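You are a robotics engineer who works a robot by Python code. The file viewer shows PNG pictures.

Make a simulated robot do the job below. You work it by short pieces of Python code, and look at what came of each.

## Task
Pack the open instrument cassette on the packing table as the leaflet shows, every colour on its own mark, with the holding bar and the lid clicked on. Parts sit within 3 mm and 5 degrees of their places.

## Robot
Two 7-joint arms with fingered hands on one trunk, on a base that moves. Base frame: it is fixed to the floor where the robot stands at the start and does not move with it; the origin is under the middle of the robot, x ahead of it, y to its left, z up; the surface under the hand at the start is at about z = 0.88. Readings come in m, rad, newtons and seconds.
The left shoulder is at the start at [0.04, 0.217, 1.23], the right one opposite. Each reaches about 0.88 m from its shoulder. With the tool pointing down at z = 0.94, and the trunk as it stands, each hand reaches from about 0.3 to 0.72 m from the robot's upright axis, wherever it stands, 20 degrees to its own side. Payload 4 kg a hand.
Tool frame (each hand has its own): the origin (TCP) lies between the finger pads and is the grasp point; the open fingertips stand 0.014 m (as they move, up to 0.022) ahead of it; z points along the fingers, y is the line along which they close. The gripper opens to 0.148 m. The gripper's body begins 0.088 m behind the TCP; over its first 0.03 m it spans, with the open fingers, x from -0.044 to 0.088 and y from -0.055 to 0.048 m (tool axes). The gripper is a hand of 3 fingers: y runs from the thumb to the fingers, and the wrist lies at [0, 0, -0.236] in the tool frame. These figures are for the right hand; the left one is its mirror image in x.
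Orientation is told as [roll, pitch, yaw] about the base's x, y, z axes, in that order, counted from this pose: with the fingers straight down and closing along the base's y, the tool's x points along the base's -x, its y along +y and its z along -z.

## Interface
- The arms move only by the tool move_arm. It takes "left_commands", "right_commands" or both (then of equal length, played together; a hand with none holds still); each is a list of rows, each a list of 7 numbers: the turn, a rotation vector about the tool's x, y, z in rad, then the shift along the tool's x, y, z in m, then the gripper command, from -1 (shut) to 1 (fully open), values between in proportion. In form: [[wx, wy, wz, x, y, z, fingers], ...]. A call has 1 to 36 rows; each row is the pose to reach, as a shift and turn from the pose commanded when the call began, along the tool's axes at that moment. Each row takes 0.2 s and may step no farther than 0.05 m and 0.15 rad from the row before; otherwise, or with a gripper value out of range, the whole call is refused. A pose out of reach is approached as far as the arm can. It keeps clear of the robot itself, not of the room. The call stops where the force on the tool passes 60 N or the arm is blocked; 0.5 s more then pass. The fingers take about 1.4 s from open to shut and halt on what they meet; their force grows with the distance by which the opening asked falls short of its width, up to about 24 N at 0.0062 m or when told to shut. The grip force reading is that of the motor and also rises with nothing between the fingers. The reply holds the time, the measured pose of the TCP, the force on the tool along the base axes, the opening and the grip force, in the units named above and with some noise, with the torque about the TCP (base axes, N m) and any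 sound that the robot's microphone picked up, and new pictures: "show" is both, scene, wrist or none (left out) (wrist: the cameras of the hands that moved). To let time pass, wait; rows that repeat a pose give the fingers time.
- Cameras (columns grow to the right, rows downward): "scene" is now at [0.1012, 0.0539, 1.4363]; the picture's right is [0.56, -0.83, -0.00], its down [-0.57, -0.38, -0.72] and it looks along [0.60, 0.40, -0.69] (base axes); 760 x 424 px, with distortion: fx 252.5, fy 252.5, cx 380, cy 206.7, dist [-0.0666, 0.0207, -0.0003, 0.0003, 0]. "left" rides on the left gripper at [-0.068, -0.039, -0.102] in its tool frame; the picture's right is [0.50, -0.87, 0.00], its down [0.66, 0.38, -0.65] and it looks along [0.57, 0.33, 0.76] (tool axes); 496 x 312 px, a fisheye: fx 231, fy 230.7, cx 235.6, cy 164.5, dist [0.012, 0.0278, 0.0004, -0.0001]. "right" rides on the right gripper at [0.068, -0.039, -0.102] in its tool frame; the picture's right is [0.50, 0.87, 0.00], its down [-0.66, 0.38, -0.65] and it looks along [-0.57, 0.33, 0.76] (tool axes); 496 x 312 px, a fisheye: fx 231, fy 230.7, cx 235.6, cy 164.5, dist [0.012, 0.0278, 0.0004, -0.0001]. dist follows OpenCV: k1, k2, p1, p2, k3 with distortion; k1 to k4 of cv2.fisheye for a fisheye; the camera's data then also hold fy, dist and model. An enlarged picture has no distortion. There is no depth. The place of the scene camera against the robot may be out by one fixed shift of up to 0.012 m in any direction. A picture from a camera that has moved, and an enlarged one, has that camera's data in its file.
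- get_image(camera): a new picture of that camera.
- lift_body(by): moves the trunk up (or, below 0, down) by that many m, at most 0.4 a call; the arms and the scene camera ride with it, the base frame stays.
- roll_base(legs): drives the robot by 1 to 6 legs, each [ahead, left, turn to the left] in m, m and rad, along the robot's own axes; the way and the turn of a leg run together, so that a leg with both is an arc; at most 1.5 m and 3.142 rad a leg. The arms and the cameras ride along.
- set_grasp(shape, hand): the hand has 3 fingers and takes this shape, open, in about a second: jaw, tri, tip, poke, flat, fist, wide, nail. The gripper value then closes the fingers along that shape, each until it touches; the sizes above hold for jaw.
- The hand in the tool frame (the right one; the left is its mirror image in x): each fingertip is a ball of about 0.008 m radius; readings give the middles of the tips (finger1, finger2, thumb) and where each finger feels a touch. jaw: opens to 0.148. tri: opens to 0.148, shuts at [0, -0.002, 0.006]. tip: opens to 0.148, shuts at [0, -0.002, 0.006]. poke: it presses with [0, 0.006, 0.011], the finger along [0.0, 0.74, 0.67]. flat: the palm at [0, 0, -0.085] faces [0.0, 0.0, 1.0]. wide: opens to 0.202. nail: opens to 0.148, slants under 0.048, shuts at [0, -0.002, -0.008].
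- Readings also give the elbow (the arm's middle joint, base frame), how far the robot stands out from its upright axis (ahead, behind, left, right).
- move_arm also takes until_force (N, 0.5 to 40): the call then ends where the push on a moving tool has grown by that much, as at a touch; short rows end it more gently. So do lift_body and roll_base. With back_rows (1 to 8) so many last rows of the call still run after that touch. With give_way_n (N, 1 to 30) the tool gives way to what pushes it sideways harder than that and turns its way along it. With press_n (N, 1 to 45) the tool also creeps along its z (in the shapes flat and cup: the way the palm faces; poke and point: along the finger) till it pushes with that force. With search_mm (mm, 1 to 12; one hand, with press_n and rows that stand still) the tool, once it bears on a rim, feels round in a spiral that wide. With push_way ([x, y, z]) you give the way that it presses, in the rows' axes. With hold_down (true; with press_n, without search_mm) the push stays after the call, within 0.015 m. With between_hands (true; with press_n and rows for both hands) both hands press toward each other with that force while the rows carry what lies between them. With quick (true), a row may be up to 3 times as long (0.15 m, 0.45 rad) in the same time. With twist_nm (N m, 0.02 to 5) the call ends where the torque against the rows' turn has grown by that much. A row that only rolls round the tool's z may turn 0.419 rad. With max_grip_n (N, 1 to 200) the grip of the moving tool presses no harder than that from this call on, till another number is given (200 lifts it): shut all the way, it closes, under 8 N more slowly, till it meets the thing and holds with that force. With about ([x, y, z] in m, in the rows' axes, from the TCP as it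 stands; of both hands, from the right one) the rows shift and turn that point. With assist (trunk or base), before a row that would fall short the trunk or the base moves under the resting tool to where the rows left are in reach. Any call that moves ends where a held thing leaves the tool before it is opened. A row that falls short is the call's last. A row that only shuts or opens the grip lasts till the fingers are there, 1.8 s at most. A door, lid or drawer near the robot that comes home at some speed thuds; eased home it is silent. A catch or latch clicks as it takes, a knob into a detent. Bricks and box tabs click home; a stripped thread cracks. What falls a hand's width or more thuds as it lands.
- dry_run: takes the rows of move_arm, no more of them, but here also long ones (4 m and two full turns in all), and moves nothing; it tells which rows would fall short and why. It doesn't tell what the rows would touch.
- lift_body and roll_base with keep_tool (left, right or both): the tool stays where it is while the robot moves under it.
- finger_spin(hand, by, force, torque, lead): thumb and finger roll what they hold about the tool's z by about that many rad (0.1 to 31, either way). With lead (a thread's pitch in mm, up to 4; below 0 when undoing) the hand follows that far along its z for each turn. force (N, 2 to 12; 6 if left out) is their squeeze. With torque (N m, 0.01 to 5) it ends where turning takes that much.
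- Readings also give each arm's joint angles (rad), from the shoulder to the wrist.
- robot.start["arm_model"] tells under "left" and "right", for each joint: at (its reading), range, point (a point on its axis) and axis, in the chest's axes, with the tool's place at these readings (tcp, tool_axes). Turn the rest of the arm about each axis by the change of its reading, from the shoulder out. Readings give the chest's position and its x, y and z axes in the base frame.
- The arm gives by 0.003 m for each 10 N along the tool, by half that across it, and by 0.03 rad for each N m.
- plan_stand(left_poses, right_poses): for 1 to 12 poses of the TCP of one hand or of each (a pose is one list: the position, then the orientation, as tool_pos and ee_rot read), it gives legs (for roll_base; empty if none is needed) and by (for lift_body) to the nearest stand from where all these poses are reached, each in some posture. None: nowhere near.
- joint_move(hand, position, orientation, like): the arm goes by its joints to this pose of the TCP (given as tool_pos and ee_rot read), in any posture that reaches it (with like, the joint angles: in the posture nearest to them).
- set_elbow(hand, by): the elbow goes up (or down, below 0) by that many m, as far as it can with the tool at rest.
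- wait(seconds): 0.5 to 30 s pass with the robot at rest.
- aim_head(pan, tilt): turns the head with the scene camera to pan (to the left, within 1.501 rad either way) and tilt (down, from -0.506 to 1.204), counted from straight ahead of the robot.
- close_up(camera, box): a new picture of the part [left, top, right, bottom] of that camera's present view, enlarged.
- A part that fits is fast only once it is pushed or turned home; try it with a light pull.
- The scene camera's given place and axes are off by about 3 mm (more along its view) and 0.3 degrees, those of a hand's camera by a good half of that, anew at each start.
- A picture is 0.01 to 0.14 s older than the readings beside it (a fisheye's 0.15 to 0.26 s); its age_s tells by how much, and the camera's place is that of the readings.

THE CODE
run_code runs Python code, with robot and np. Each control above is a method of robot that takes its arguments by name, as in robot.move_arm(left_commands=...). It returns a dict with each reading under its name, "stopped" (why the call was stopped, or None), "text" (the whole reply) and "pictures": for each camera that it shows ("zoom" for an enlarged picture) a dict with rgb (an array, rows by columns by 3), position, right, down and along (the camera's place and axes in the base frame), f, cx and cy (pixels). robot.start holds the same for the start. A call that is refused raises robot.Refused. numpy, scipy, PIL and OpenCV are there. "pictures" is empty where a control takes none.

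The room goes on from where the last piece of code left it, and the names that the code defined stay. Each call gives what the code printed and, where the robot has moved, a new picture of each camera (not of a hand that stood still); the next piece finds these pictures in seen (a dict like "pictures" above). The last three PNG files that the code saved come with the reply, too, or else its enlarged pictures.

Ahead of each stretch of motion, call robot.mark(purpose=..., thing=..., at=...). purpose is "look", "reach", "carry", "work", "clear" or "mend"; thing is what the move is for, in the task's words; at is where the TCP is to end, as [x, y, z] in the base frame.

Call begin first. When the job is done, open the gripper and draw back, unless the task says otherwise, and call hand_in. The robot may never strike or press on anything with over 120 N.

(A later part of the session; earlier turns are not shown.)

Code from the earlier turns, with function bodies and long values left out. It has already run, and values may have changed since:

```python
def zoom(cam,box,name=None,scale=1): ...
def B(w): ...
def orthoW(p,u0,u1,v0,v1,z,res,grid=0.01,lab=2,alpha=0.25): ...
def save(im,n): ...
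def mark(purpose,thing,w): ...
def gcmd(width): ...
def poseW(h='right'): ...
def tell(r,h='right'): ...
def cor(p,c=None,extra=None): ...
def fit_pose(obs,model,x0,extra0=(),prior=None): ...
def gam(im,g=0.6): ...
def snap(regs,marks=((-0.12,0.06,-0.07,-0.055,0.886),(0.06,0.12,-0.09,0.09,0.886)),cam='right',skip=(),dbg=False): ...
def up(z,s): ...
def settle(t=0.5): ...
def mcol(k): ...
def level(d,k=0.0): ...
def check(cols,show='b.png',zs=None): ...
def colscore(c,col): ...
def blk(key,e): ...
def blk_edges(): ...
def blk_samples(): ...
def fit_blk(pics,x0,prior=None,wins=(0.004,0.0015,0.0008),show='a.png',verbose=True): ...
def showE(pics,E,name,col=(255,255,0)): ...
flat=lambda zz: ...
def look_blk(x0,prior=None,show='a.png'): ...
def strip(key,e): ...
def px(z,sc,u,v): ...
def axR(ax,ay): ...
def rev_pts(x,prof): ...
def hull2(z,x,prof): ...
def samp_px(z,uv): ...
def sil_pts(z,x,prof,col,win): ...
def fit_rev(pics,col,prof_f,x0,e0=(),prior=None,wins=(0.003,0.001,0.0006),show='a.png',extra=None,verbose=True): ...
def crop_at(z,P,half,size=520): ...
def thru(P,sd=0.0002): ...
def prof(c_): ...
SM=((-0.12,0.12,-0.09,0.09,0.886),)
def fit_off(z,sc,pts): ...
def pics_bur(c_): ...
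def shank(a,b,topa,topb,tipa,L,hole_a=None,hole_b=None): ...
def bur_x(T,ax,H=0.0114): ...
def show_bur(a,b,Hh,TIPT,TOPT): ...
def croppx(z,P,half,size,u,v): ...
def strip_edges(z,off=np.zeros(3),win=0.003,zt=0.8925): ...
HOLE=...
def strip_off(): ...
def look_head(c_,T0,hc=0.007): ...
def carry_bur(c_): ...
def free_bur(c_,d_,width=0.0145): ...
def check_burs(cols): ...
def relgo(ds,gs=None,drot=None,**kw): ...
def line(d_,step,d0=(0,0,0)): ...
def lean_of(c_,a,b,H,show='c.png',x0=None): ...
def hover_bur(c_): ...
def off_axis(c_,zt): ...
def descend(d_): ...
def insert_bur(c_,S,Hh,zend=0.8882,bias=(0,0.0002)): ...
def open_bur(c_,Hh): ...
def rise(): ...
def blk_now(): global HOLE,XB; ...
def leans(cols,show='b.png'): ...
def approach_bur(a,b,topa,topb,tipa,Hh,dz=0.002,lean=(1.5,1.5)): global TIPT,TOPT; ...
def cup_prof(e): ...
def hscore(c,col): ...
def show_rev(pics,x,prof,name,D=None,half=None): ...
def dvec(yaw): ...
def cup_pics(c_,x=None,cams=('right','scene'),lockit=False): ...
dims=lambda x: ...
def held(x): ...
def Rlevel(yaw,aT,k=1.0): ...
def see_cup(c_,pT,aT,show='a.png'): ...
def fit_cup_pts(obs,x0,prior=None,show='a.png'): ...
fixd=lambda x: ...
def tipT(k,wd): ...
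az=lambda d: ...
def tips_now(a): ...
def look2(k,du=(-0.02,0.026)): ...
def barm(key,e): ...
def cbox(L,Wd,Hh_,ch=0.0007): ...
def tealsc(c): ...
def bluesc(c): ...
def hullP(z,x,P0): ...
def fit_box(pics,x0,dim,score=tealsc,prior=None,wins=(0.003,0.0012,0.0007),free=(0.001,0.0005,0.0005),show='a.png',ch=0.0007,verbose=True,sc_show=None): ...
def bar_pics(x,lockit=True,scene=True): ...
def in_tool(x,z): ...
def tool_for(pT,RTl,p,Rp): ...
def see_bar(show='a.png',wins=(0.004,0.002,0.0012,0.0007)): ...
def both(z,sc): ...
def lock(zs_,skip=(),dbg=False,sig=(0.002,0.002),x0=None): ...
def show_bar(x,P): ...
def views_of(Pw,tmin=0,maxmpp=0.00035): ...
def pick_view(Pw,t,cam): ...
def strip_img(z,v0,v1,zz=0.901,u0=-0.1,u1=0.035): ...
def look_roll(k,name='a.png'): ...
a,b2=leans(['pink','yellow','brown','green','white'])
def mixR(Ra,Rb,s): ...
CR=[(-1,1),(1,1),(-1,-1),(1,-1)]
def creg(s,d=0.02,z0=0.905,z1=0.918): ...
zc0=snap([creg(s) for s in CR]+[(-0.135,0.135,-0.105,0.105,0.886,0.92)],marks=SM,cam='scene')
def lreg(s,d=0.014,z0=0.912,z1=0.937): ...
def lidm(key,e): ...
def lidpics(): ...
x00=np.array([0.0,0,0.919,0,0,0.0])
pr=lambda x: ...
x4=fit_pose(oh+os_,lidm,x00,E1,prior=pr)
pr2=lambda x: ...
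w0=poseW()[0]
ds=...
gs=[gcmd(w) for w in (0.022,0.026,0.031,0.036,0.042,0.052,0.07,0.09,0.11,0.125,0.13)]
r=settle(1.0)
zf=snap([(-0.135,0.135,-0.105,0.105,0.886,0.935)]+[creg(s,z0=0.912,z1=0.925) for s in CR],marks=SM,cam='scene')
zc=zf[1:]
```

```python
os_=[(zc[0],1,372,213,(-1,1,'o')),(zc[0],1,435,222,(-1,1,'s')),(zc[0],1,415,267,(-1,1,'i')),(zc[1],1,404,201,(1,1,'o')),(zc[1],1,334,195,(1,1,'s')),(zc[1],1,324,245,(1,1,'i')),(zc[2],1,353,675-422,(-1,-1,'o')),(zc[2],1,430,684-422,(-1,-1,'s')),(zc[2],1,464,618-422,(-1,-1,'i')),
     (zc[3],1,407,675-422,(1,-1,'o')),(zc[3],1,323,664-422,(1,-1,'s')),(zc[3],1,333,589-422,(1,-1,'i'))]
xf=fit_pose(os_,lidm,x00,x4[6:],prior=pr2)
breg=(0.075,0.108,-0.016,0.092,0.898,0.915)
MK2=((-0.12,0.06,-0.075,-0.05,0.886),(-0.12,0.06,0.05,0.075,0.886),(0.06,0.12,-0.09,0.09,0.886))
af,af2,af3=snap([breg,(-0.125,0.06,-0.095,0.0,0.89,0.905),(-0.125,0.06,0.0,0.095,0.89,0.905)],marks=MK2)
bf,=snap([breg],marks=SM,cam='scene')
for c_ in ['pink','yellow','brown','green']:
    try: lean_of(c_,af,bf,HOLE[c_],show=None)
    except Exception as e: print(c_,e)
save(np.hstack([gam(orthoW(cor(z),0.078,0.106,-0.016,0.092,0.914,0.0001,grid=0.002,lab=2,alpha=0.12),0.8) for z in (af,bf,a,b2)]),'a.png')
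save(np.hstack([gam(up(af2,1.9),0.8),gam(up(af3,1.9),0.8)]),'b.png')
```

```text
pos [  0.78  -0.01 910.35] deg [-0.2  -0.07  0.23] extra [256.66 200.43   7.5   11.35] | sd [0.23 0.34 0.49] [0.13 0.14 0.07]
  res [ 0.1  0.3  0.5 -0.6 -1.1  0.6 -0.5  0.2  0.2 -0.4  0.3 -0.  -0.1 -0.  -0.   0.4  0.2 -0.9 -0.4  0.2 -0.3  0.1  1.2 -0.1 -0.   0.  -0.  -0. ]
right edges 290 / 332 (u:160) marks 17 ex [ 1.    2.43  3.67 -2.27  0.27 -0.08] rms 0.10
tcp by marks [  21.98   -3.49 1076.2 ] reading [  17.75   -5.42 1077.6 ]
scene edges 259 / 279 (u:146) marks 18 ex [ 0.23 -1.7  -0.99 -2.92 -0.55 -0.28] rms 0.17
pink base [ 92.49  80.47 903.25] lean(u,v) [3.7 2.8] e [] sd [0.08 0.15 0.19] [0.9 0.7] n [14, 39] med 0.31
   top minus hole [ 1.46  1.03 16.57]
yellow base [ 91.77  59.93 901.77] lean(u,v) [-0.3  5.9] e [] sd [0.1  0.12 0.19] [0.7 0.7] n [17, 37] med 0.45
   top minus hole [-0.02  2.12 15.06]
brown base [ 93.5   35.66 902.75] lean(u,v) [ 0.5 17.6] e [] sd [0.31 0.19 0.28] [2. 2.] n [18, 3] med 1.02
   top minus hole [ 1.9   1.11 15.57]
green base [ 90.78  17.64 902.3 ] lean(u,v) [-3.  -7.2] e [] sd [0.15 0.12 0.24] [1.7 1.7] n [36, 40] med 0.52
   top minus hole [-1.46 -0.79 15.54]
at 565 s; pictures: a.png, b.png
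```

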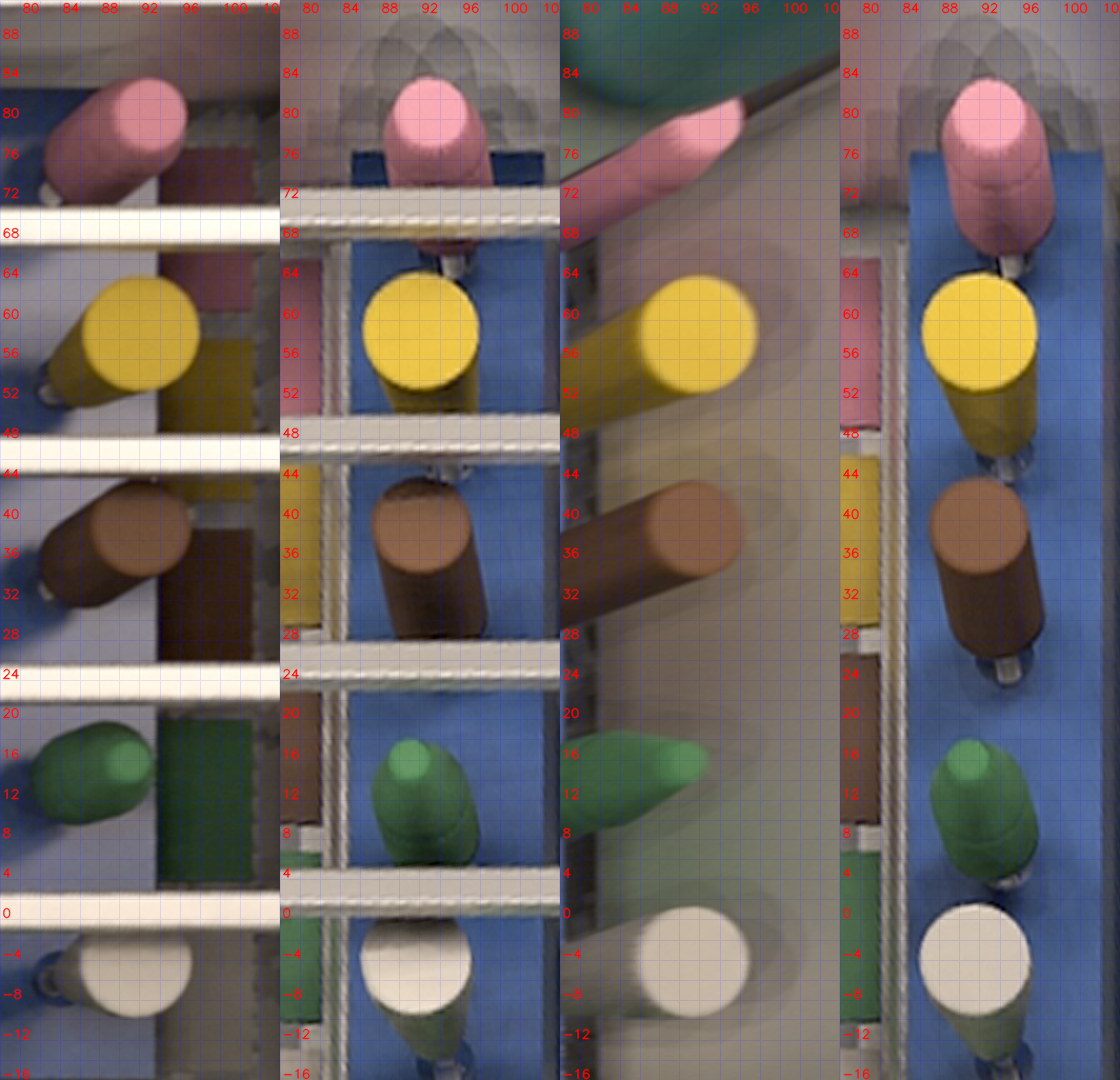

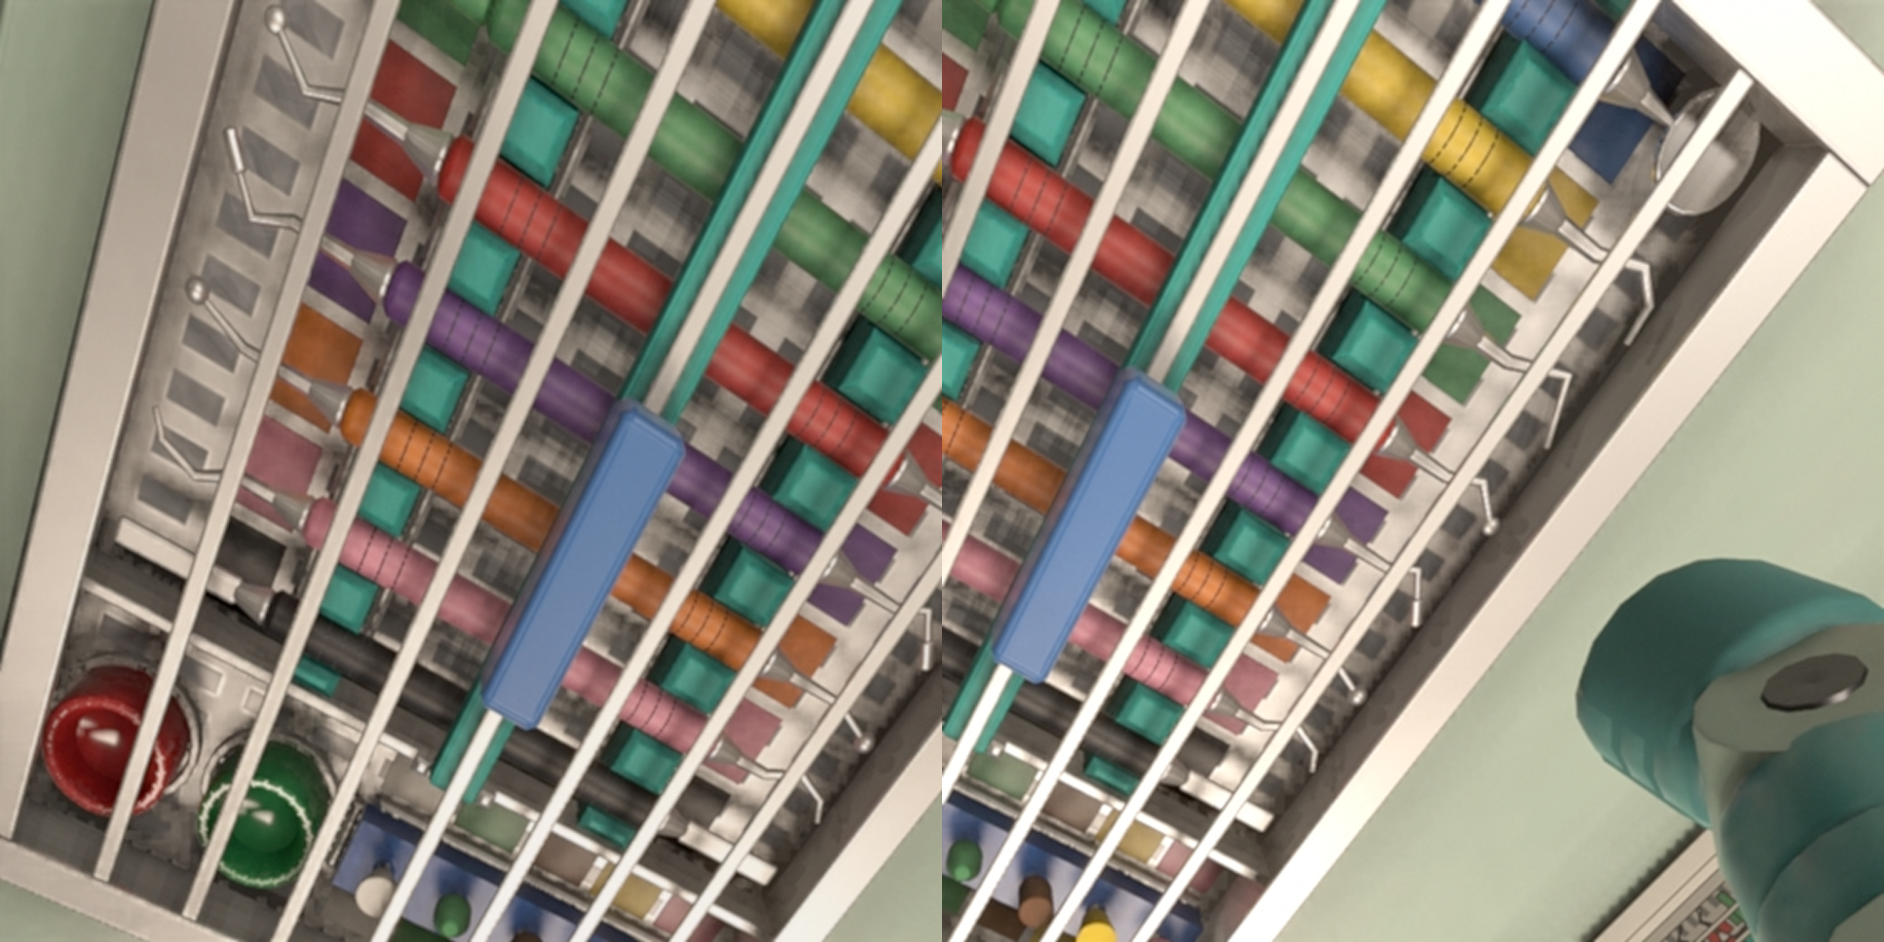

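```python
an,an2=snap([(-0.055,0.055,-0.092,-0.05,0.897,0.904),(-0.12,0.055,0.05,0.092,0.897,0.904)],marks=MK2)
bn,bn2=snap([(-0.055,0.055,-0.092,-0.05,0.897,0.904),(-0.12,0.055,0.05,0.092,0.897,0.904)],marks=SM,cam='scene')
save(np.vstack([gam(orthoW(cor(z_),-0.055,0.055,-0.092,-0.058,0.901,0.00008,grid=0.002,lab=2,alpha=0.12),0.8) for z_ in (an,bn,zc0[4])]),'a.png')
save(np.vstack([gam(orthoW(cor(z_),-0.122,0.055,0.055,0.093,0.901,0.0001,grid=0.002,lab=2,alpha=0.12),0.8) for z_ in (an2,bn2,zc0[4])]),'b.png')
zt=zoom('scene',[380,100,600,300]);save(up(zt,2),'c.png')
```

```text
right edges 294 / 332 (u:160) marks 17 ex [ 0.99  2.43  3.66 -2.31  0.29 -0.07] rms 0.11
tcp by marks [  21.97   -3.49 1076.2 ] reading [  17.75   -5.42 1077.6 ]
scene edges 258 / 282 (u:144) marks 18 ex [ 0.27 -2.04 -1.08 -3.46 -0.59 -0.43] rms 0.17
at 565 s; pictures: a.png, b.png, c.png
```

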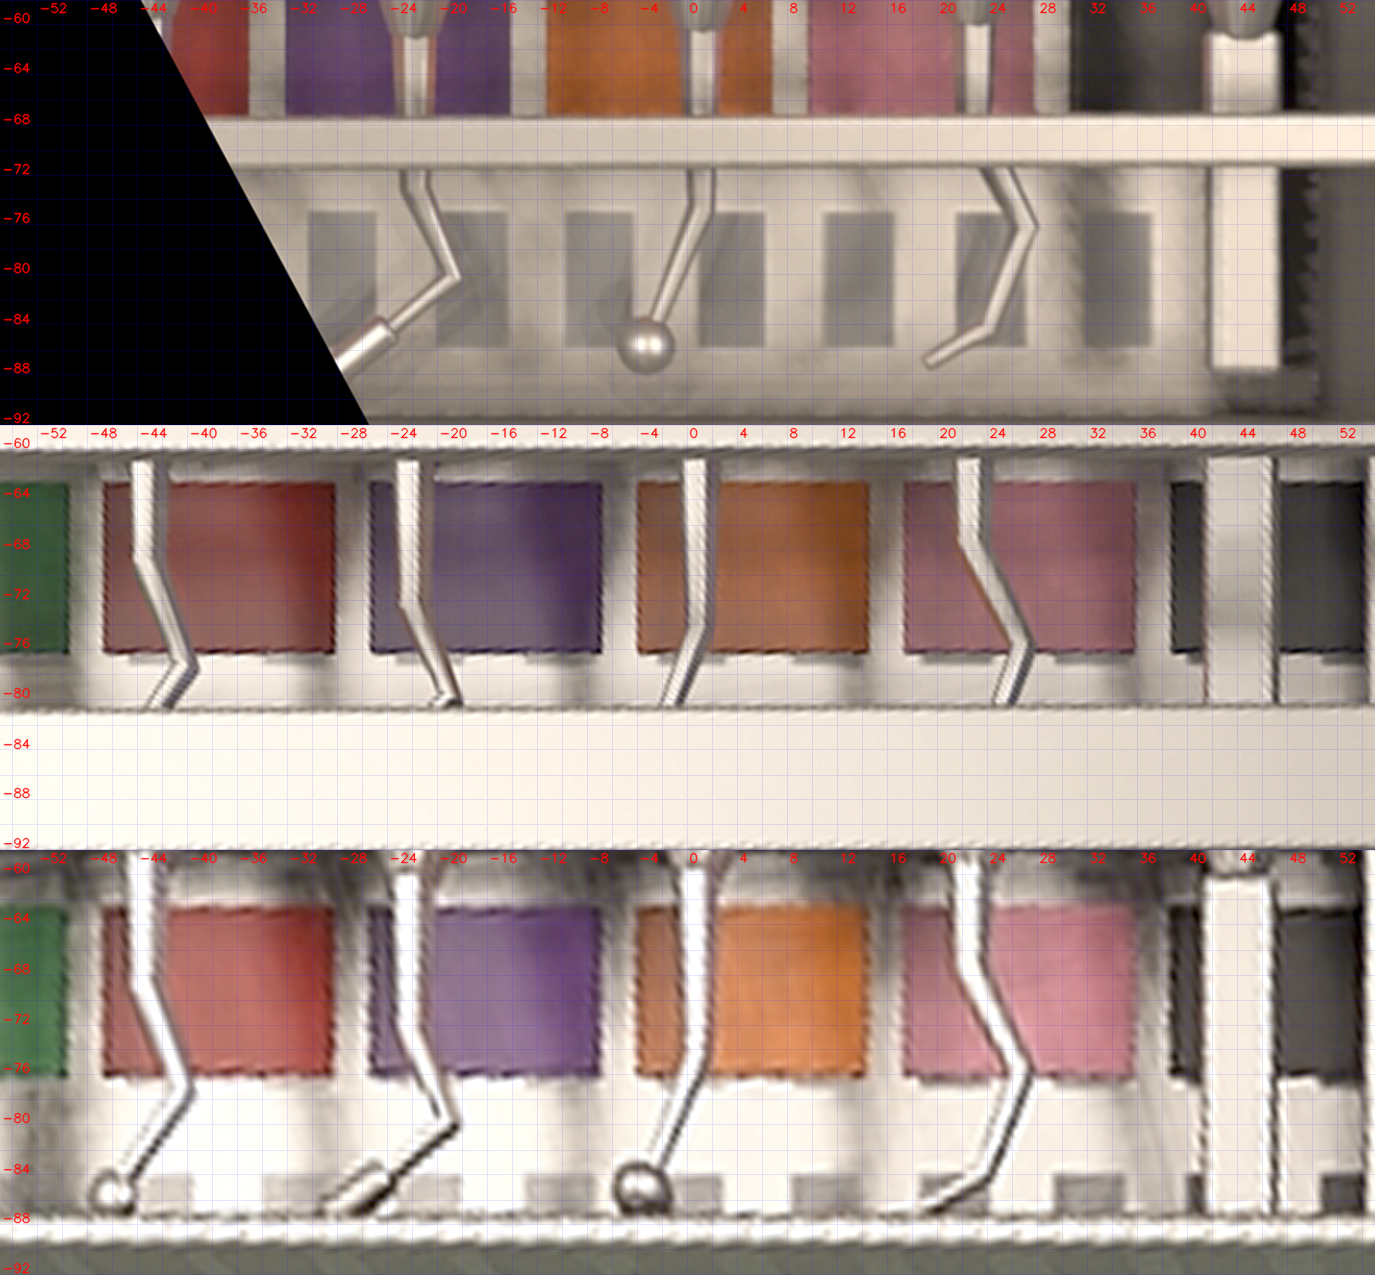

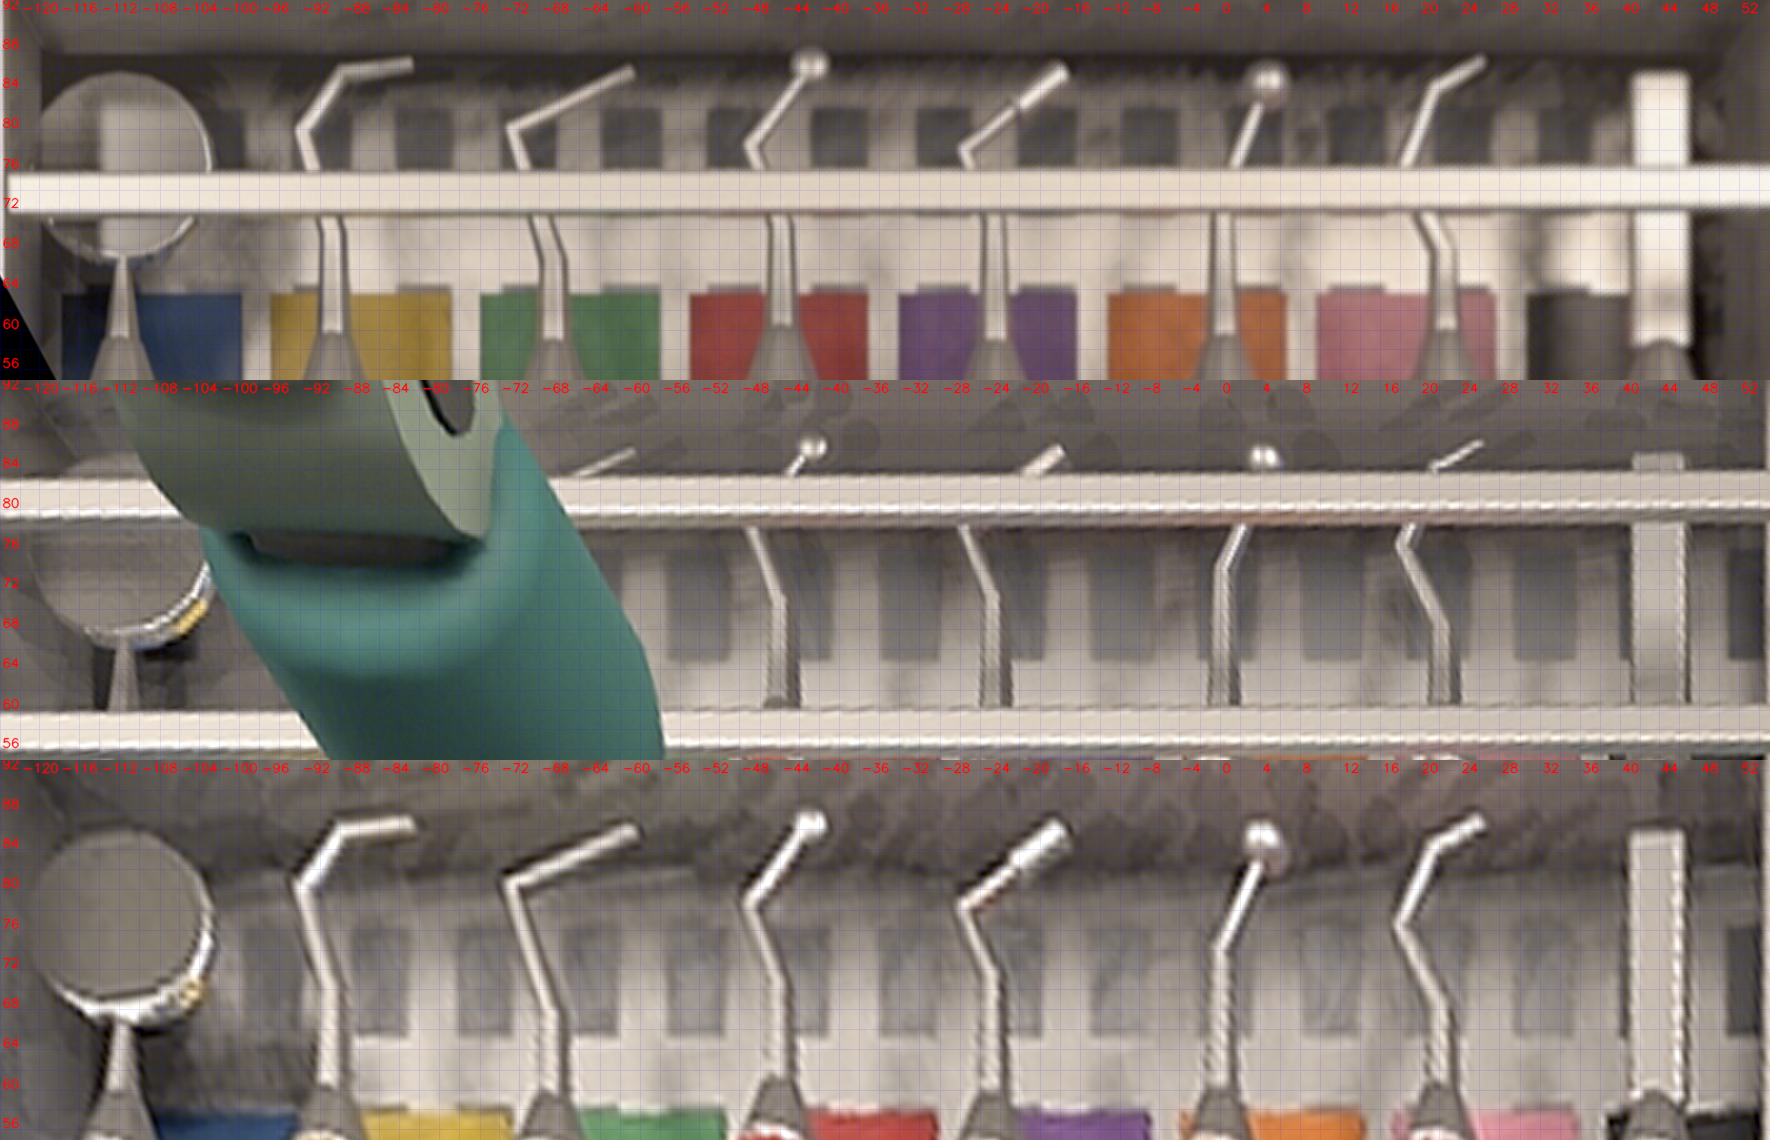

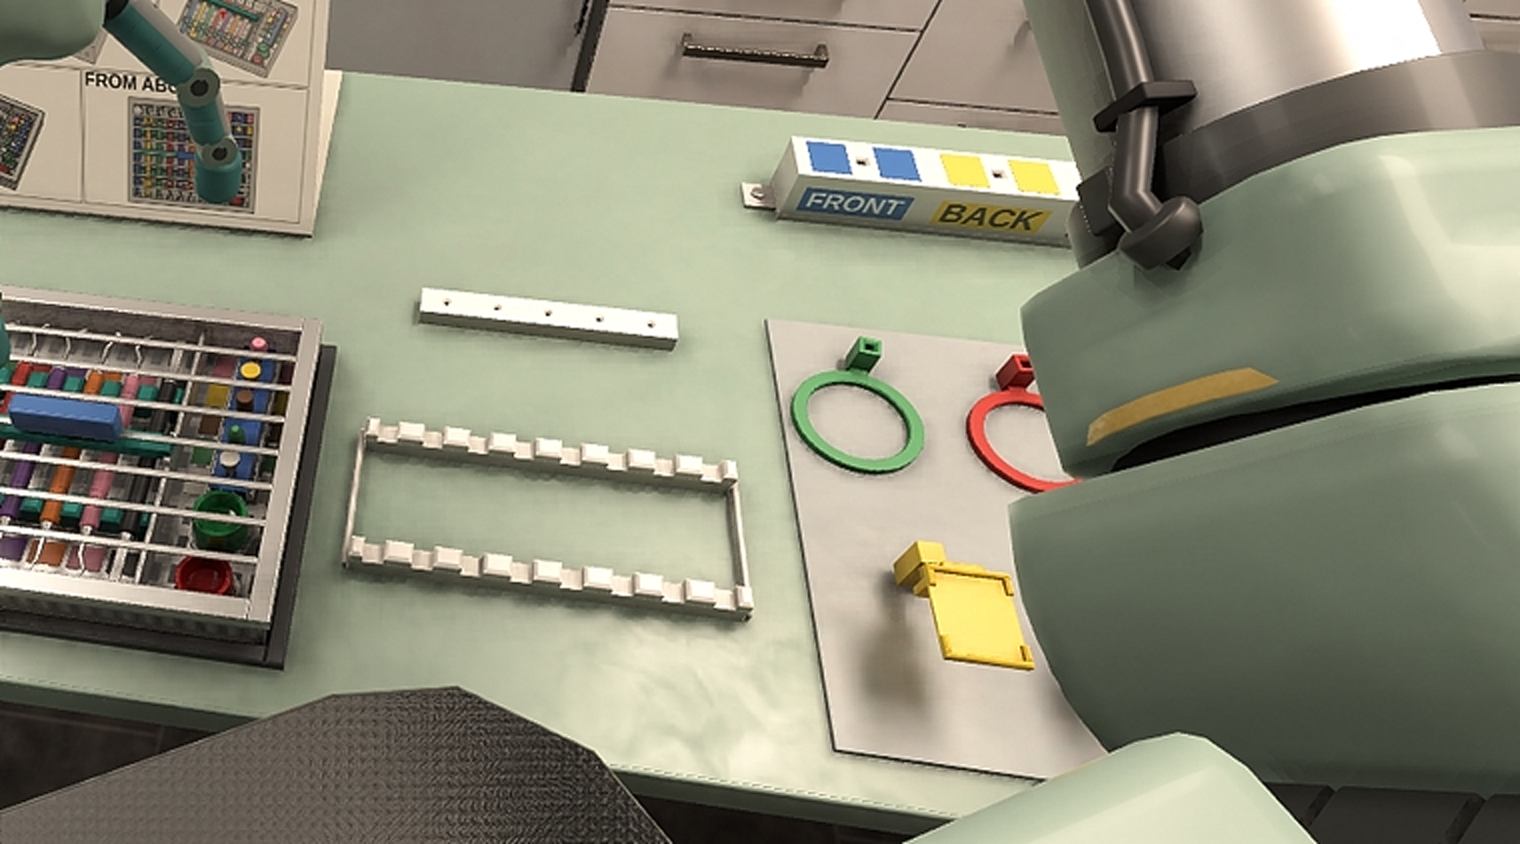

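Request:
hand_in()

```text
Handed in.
```

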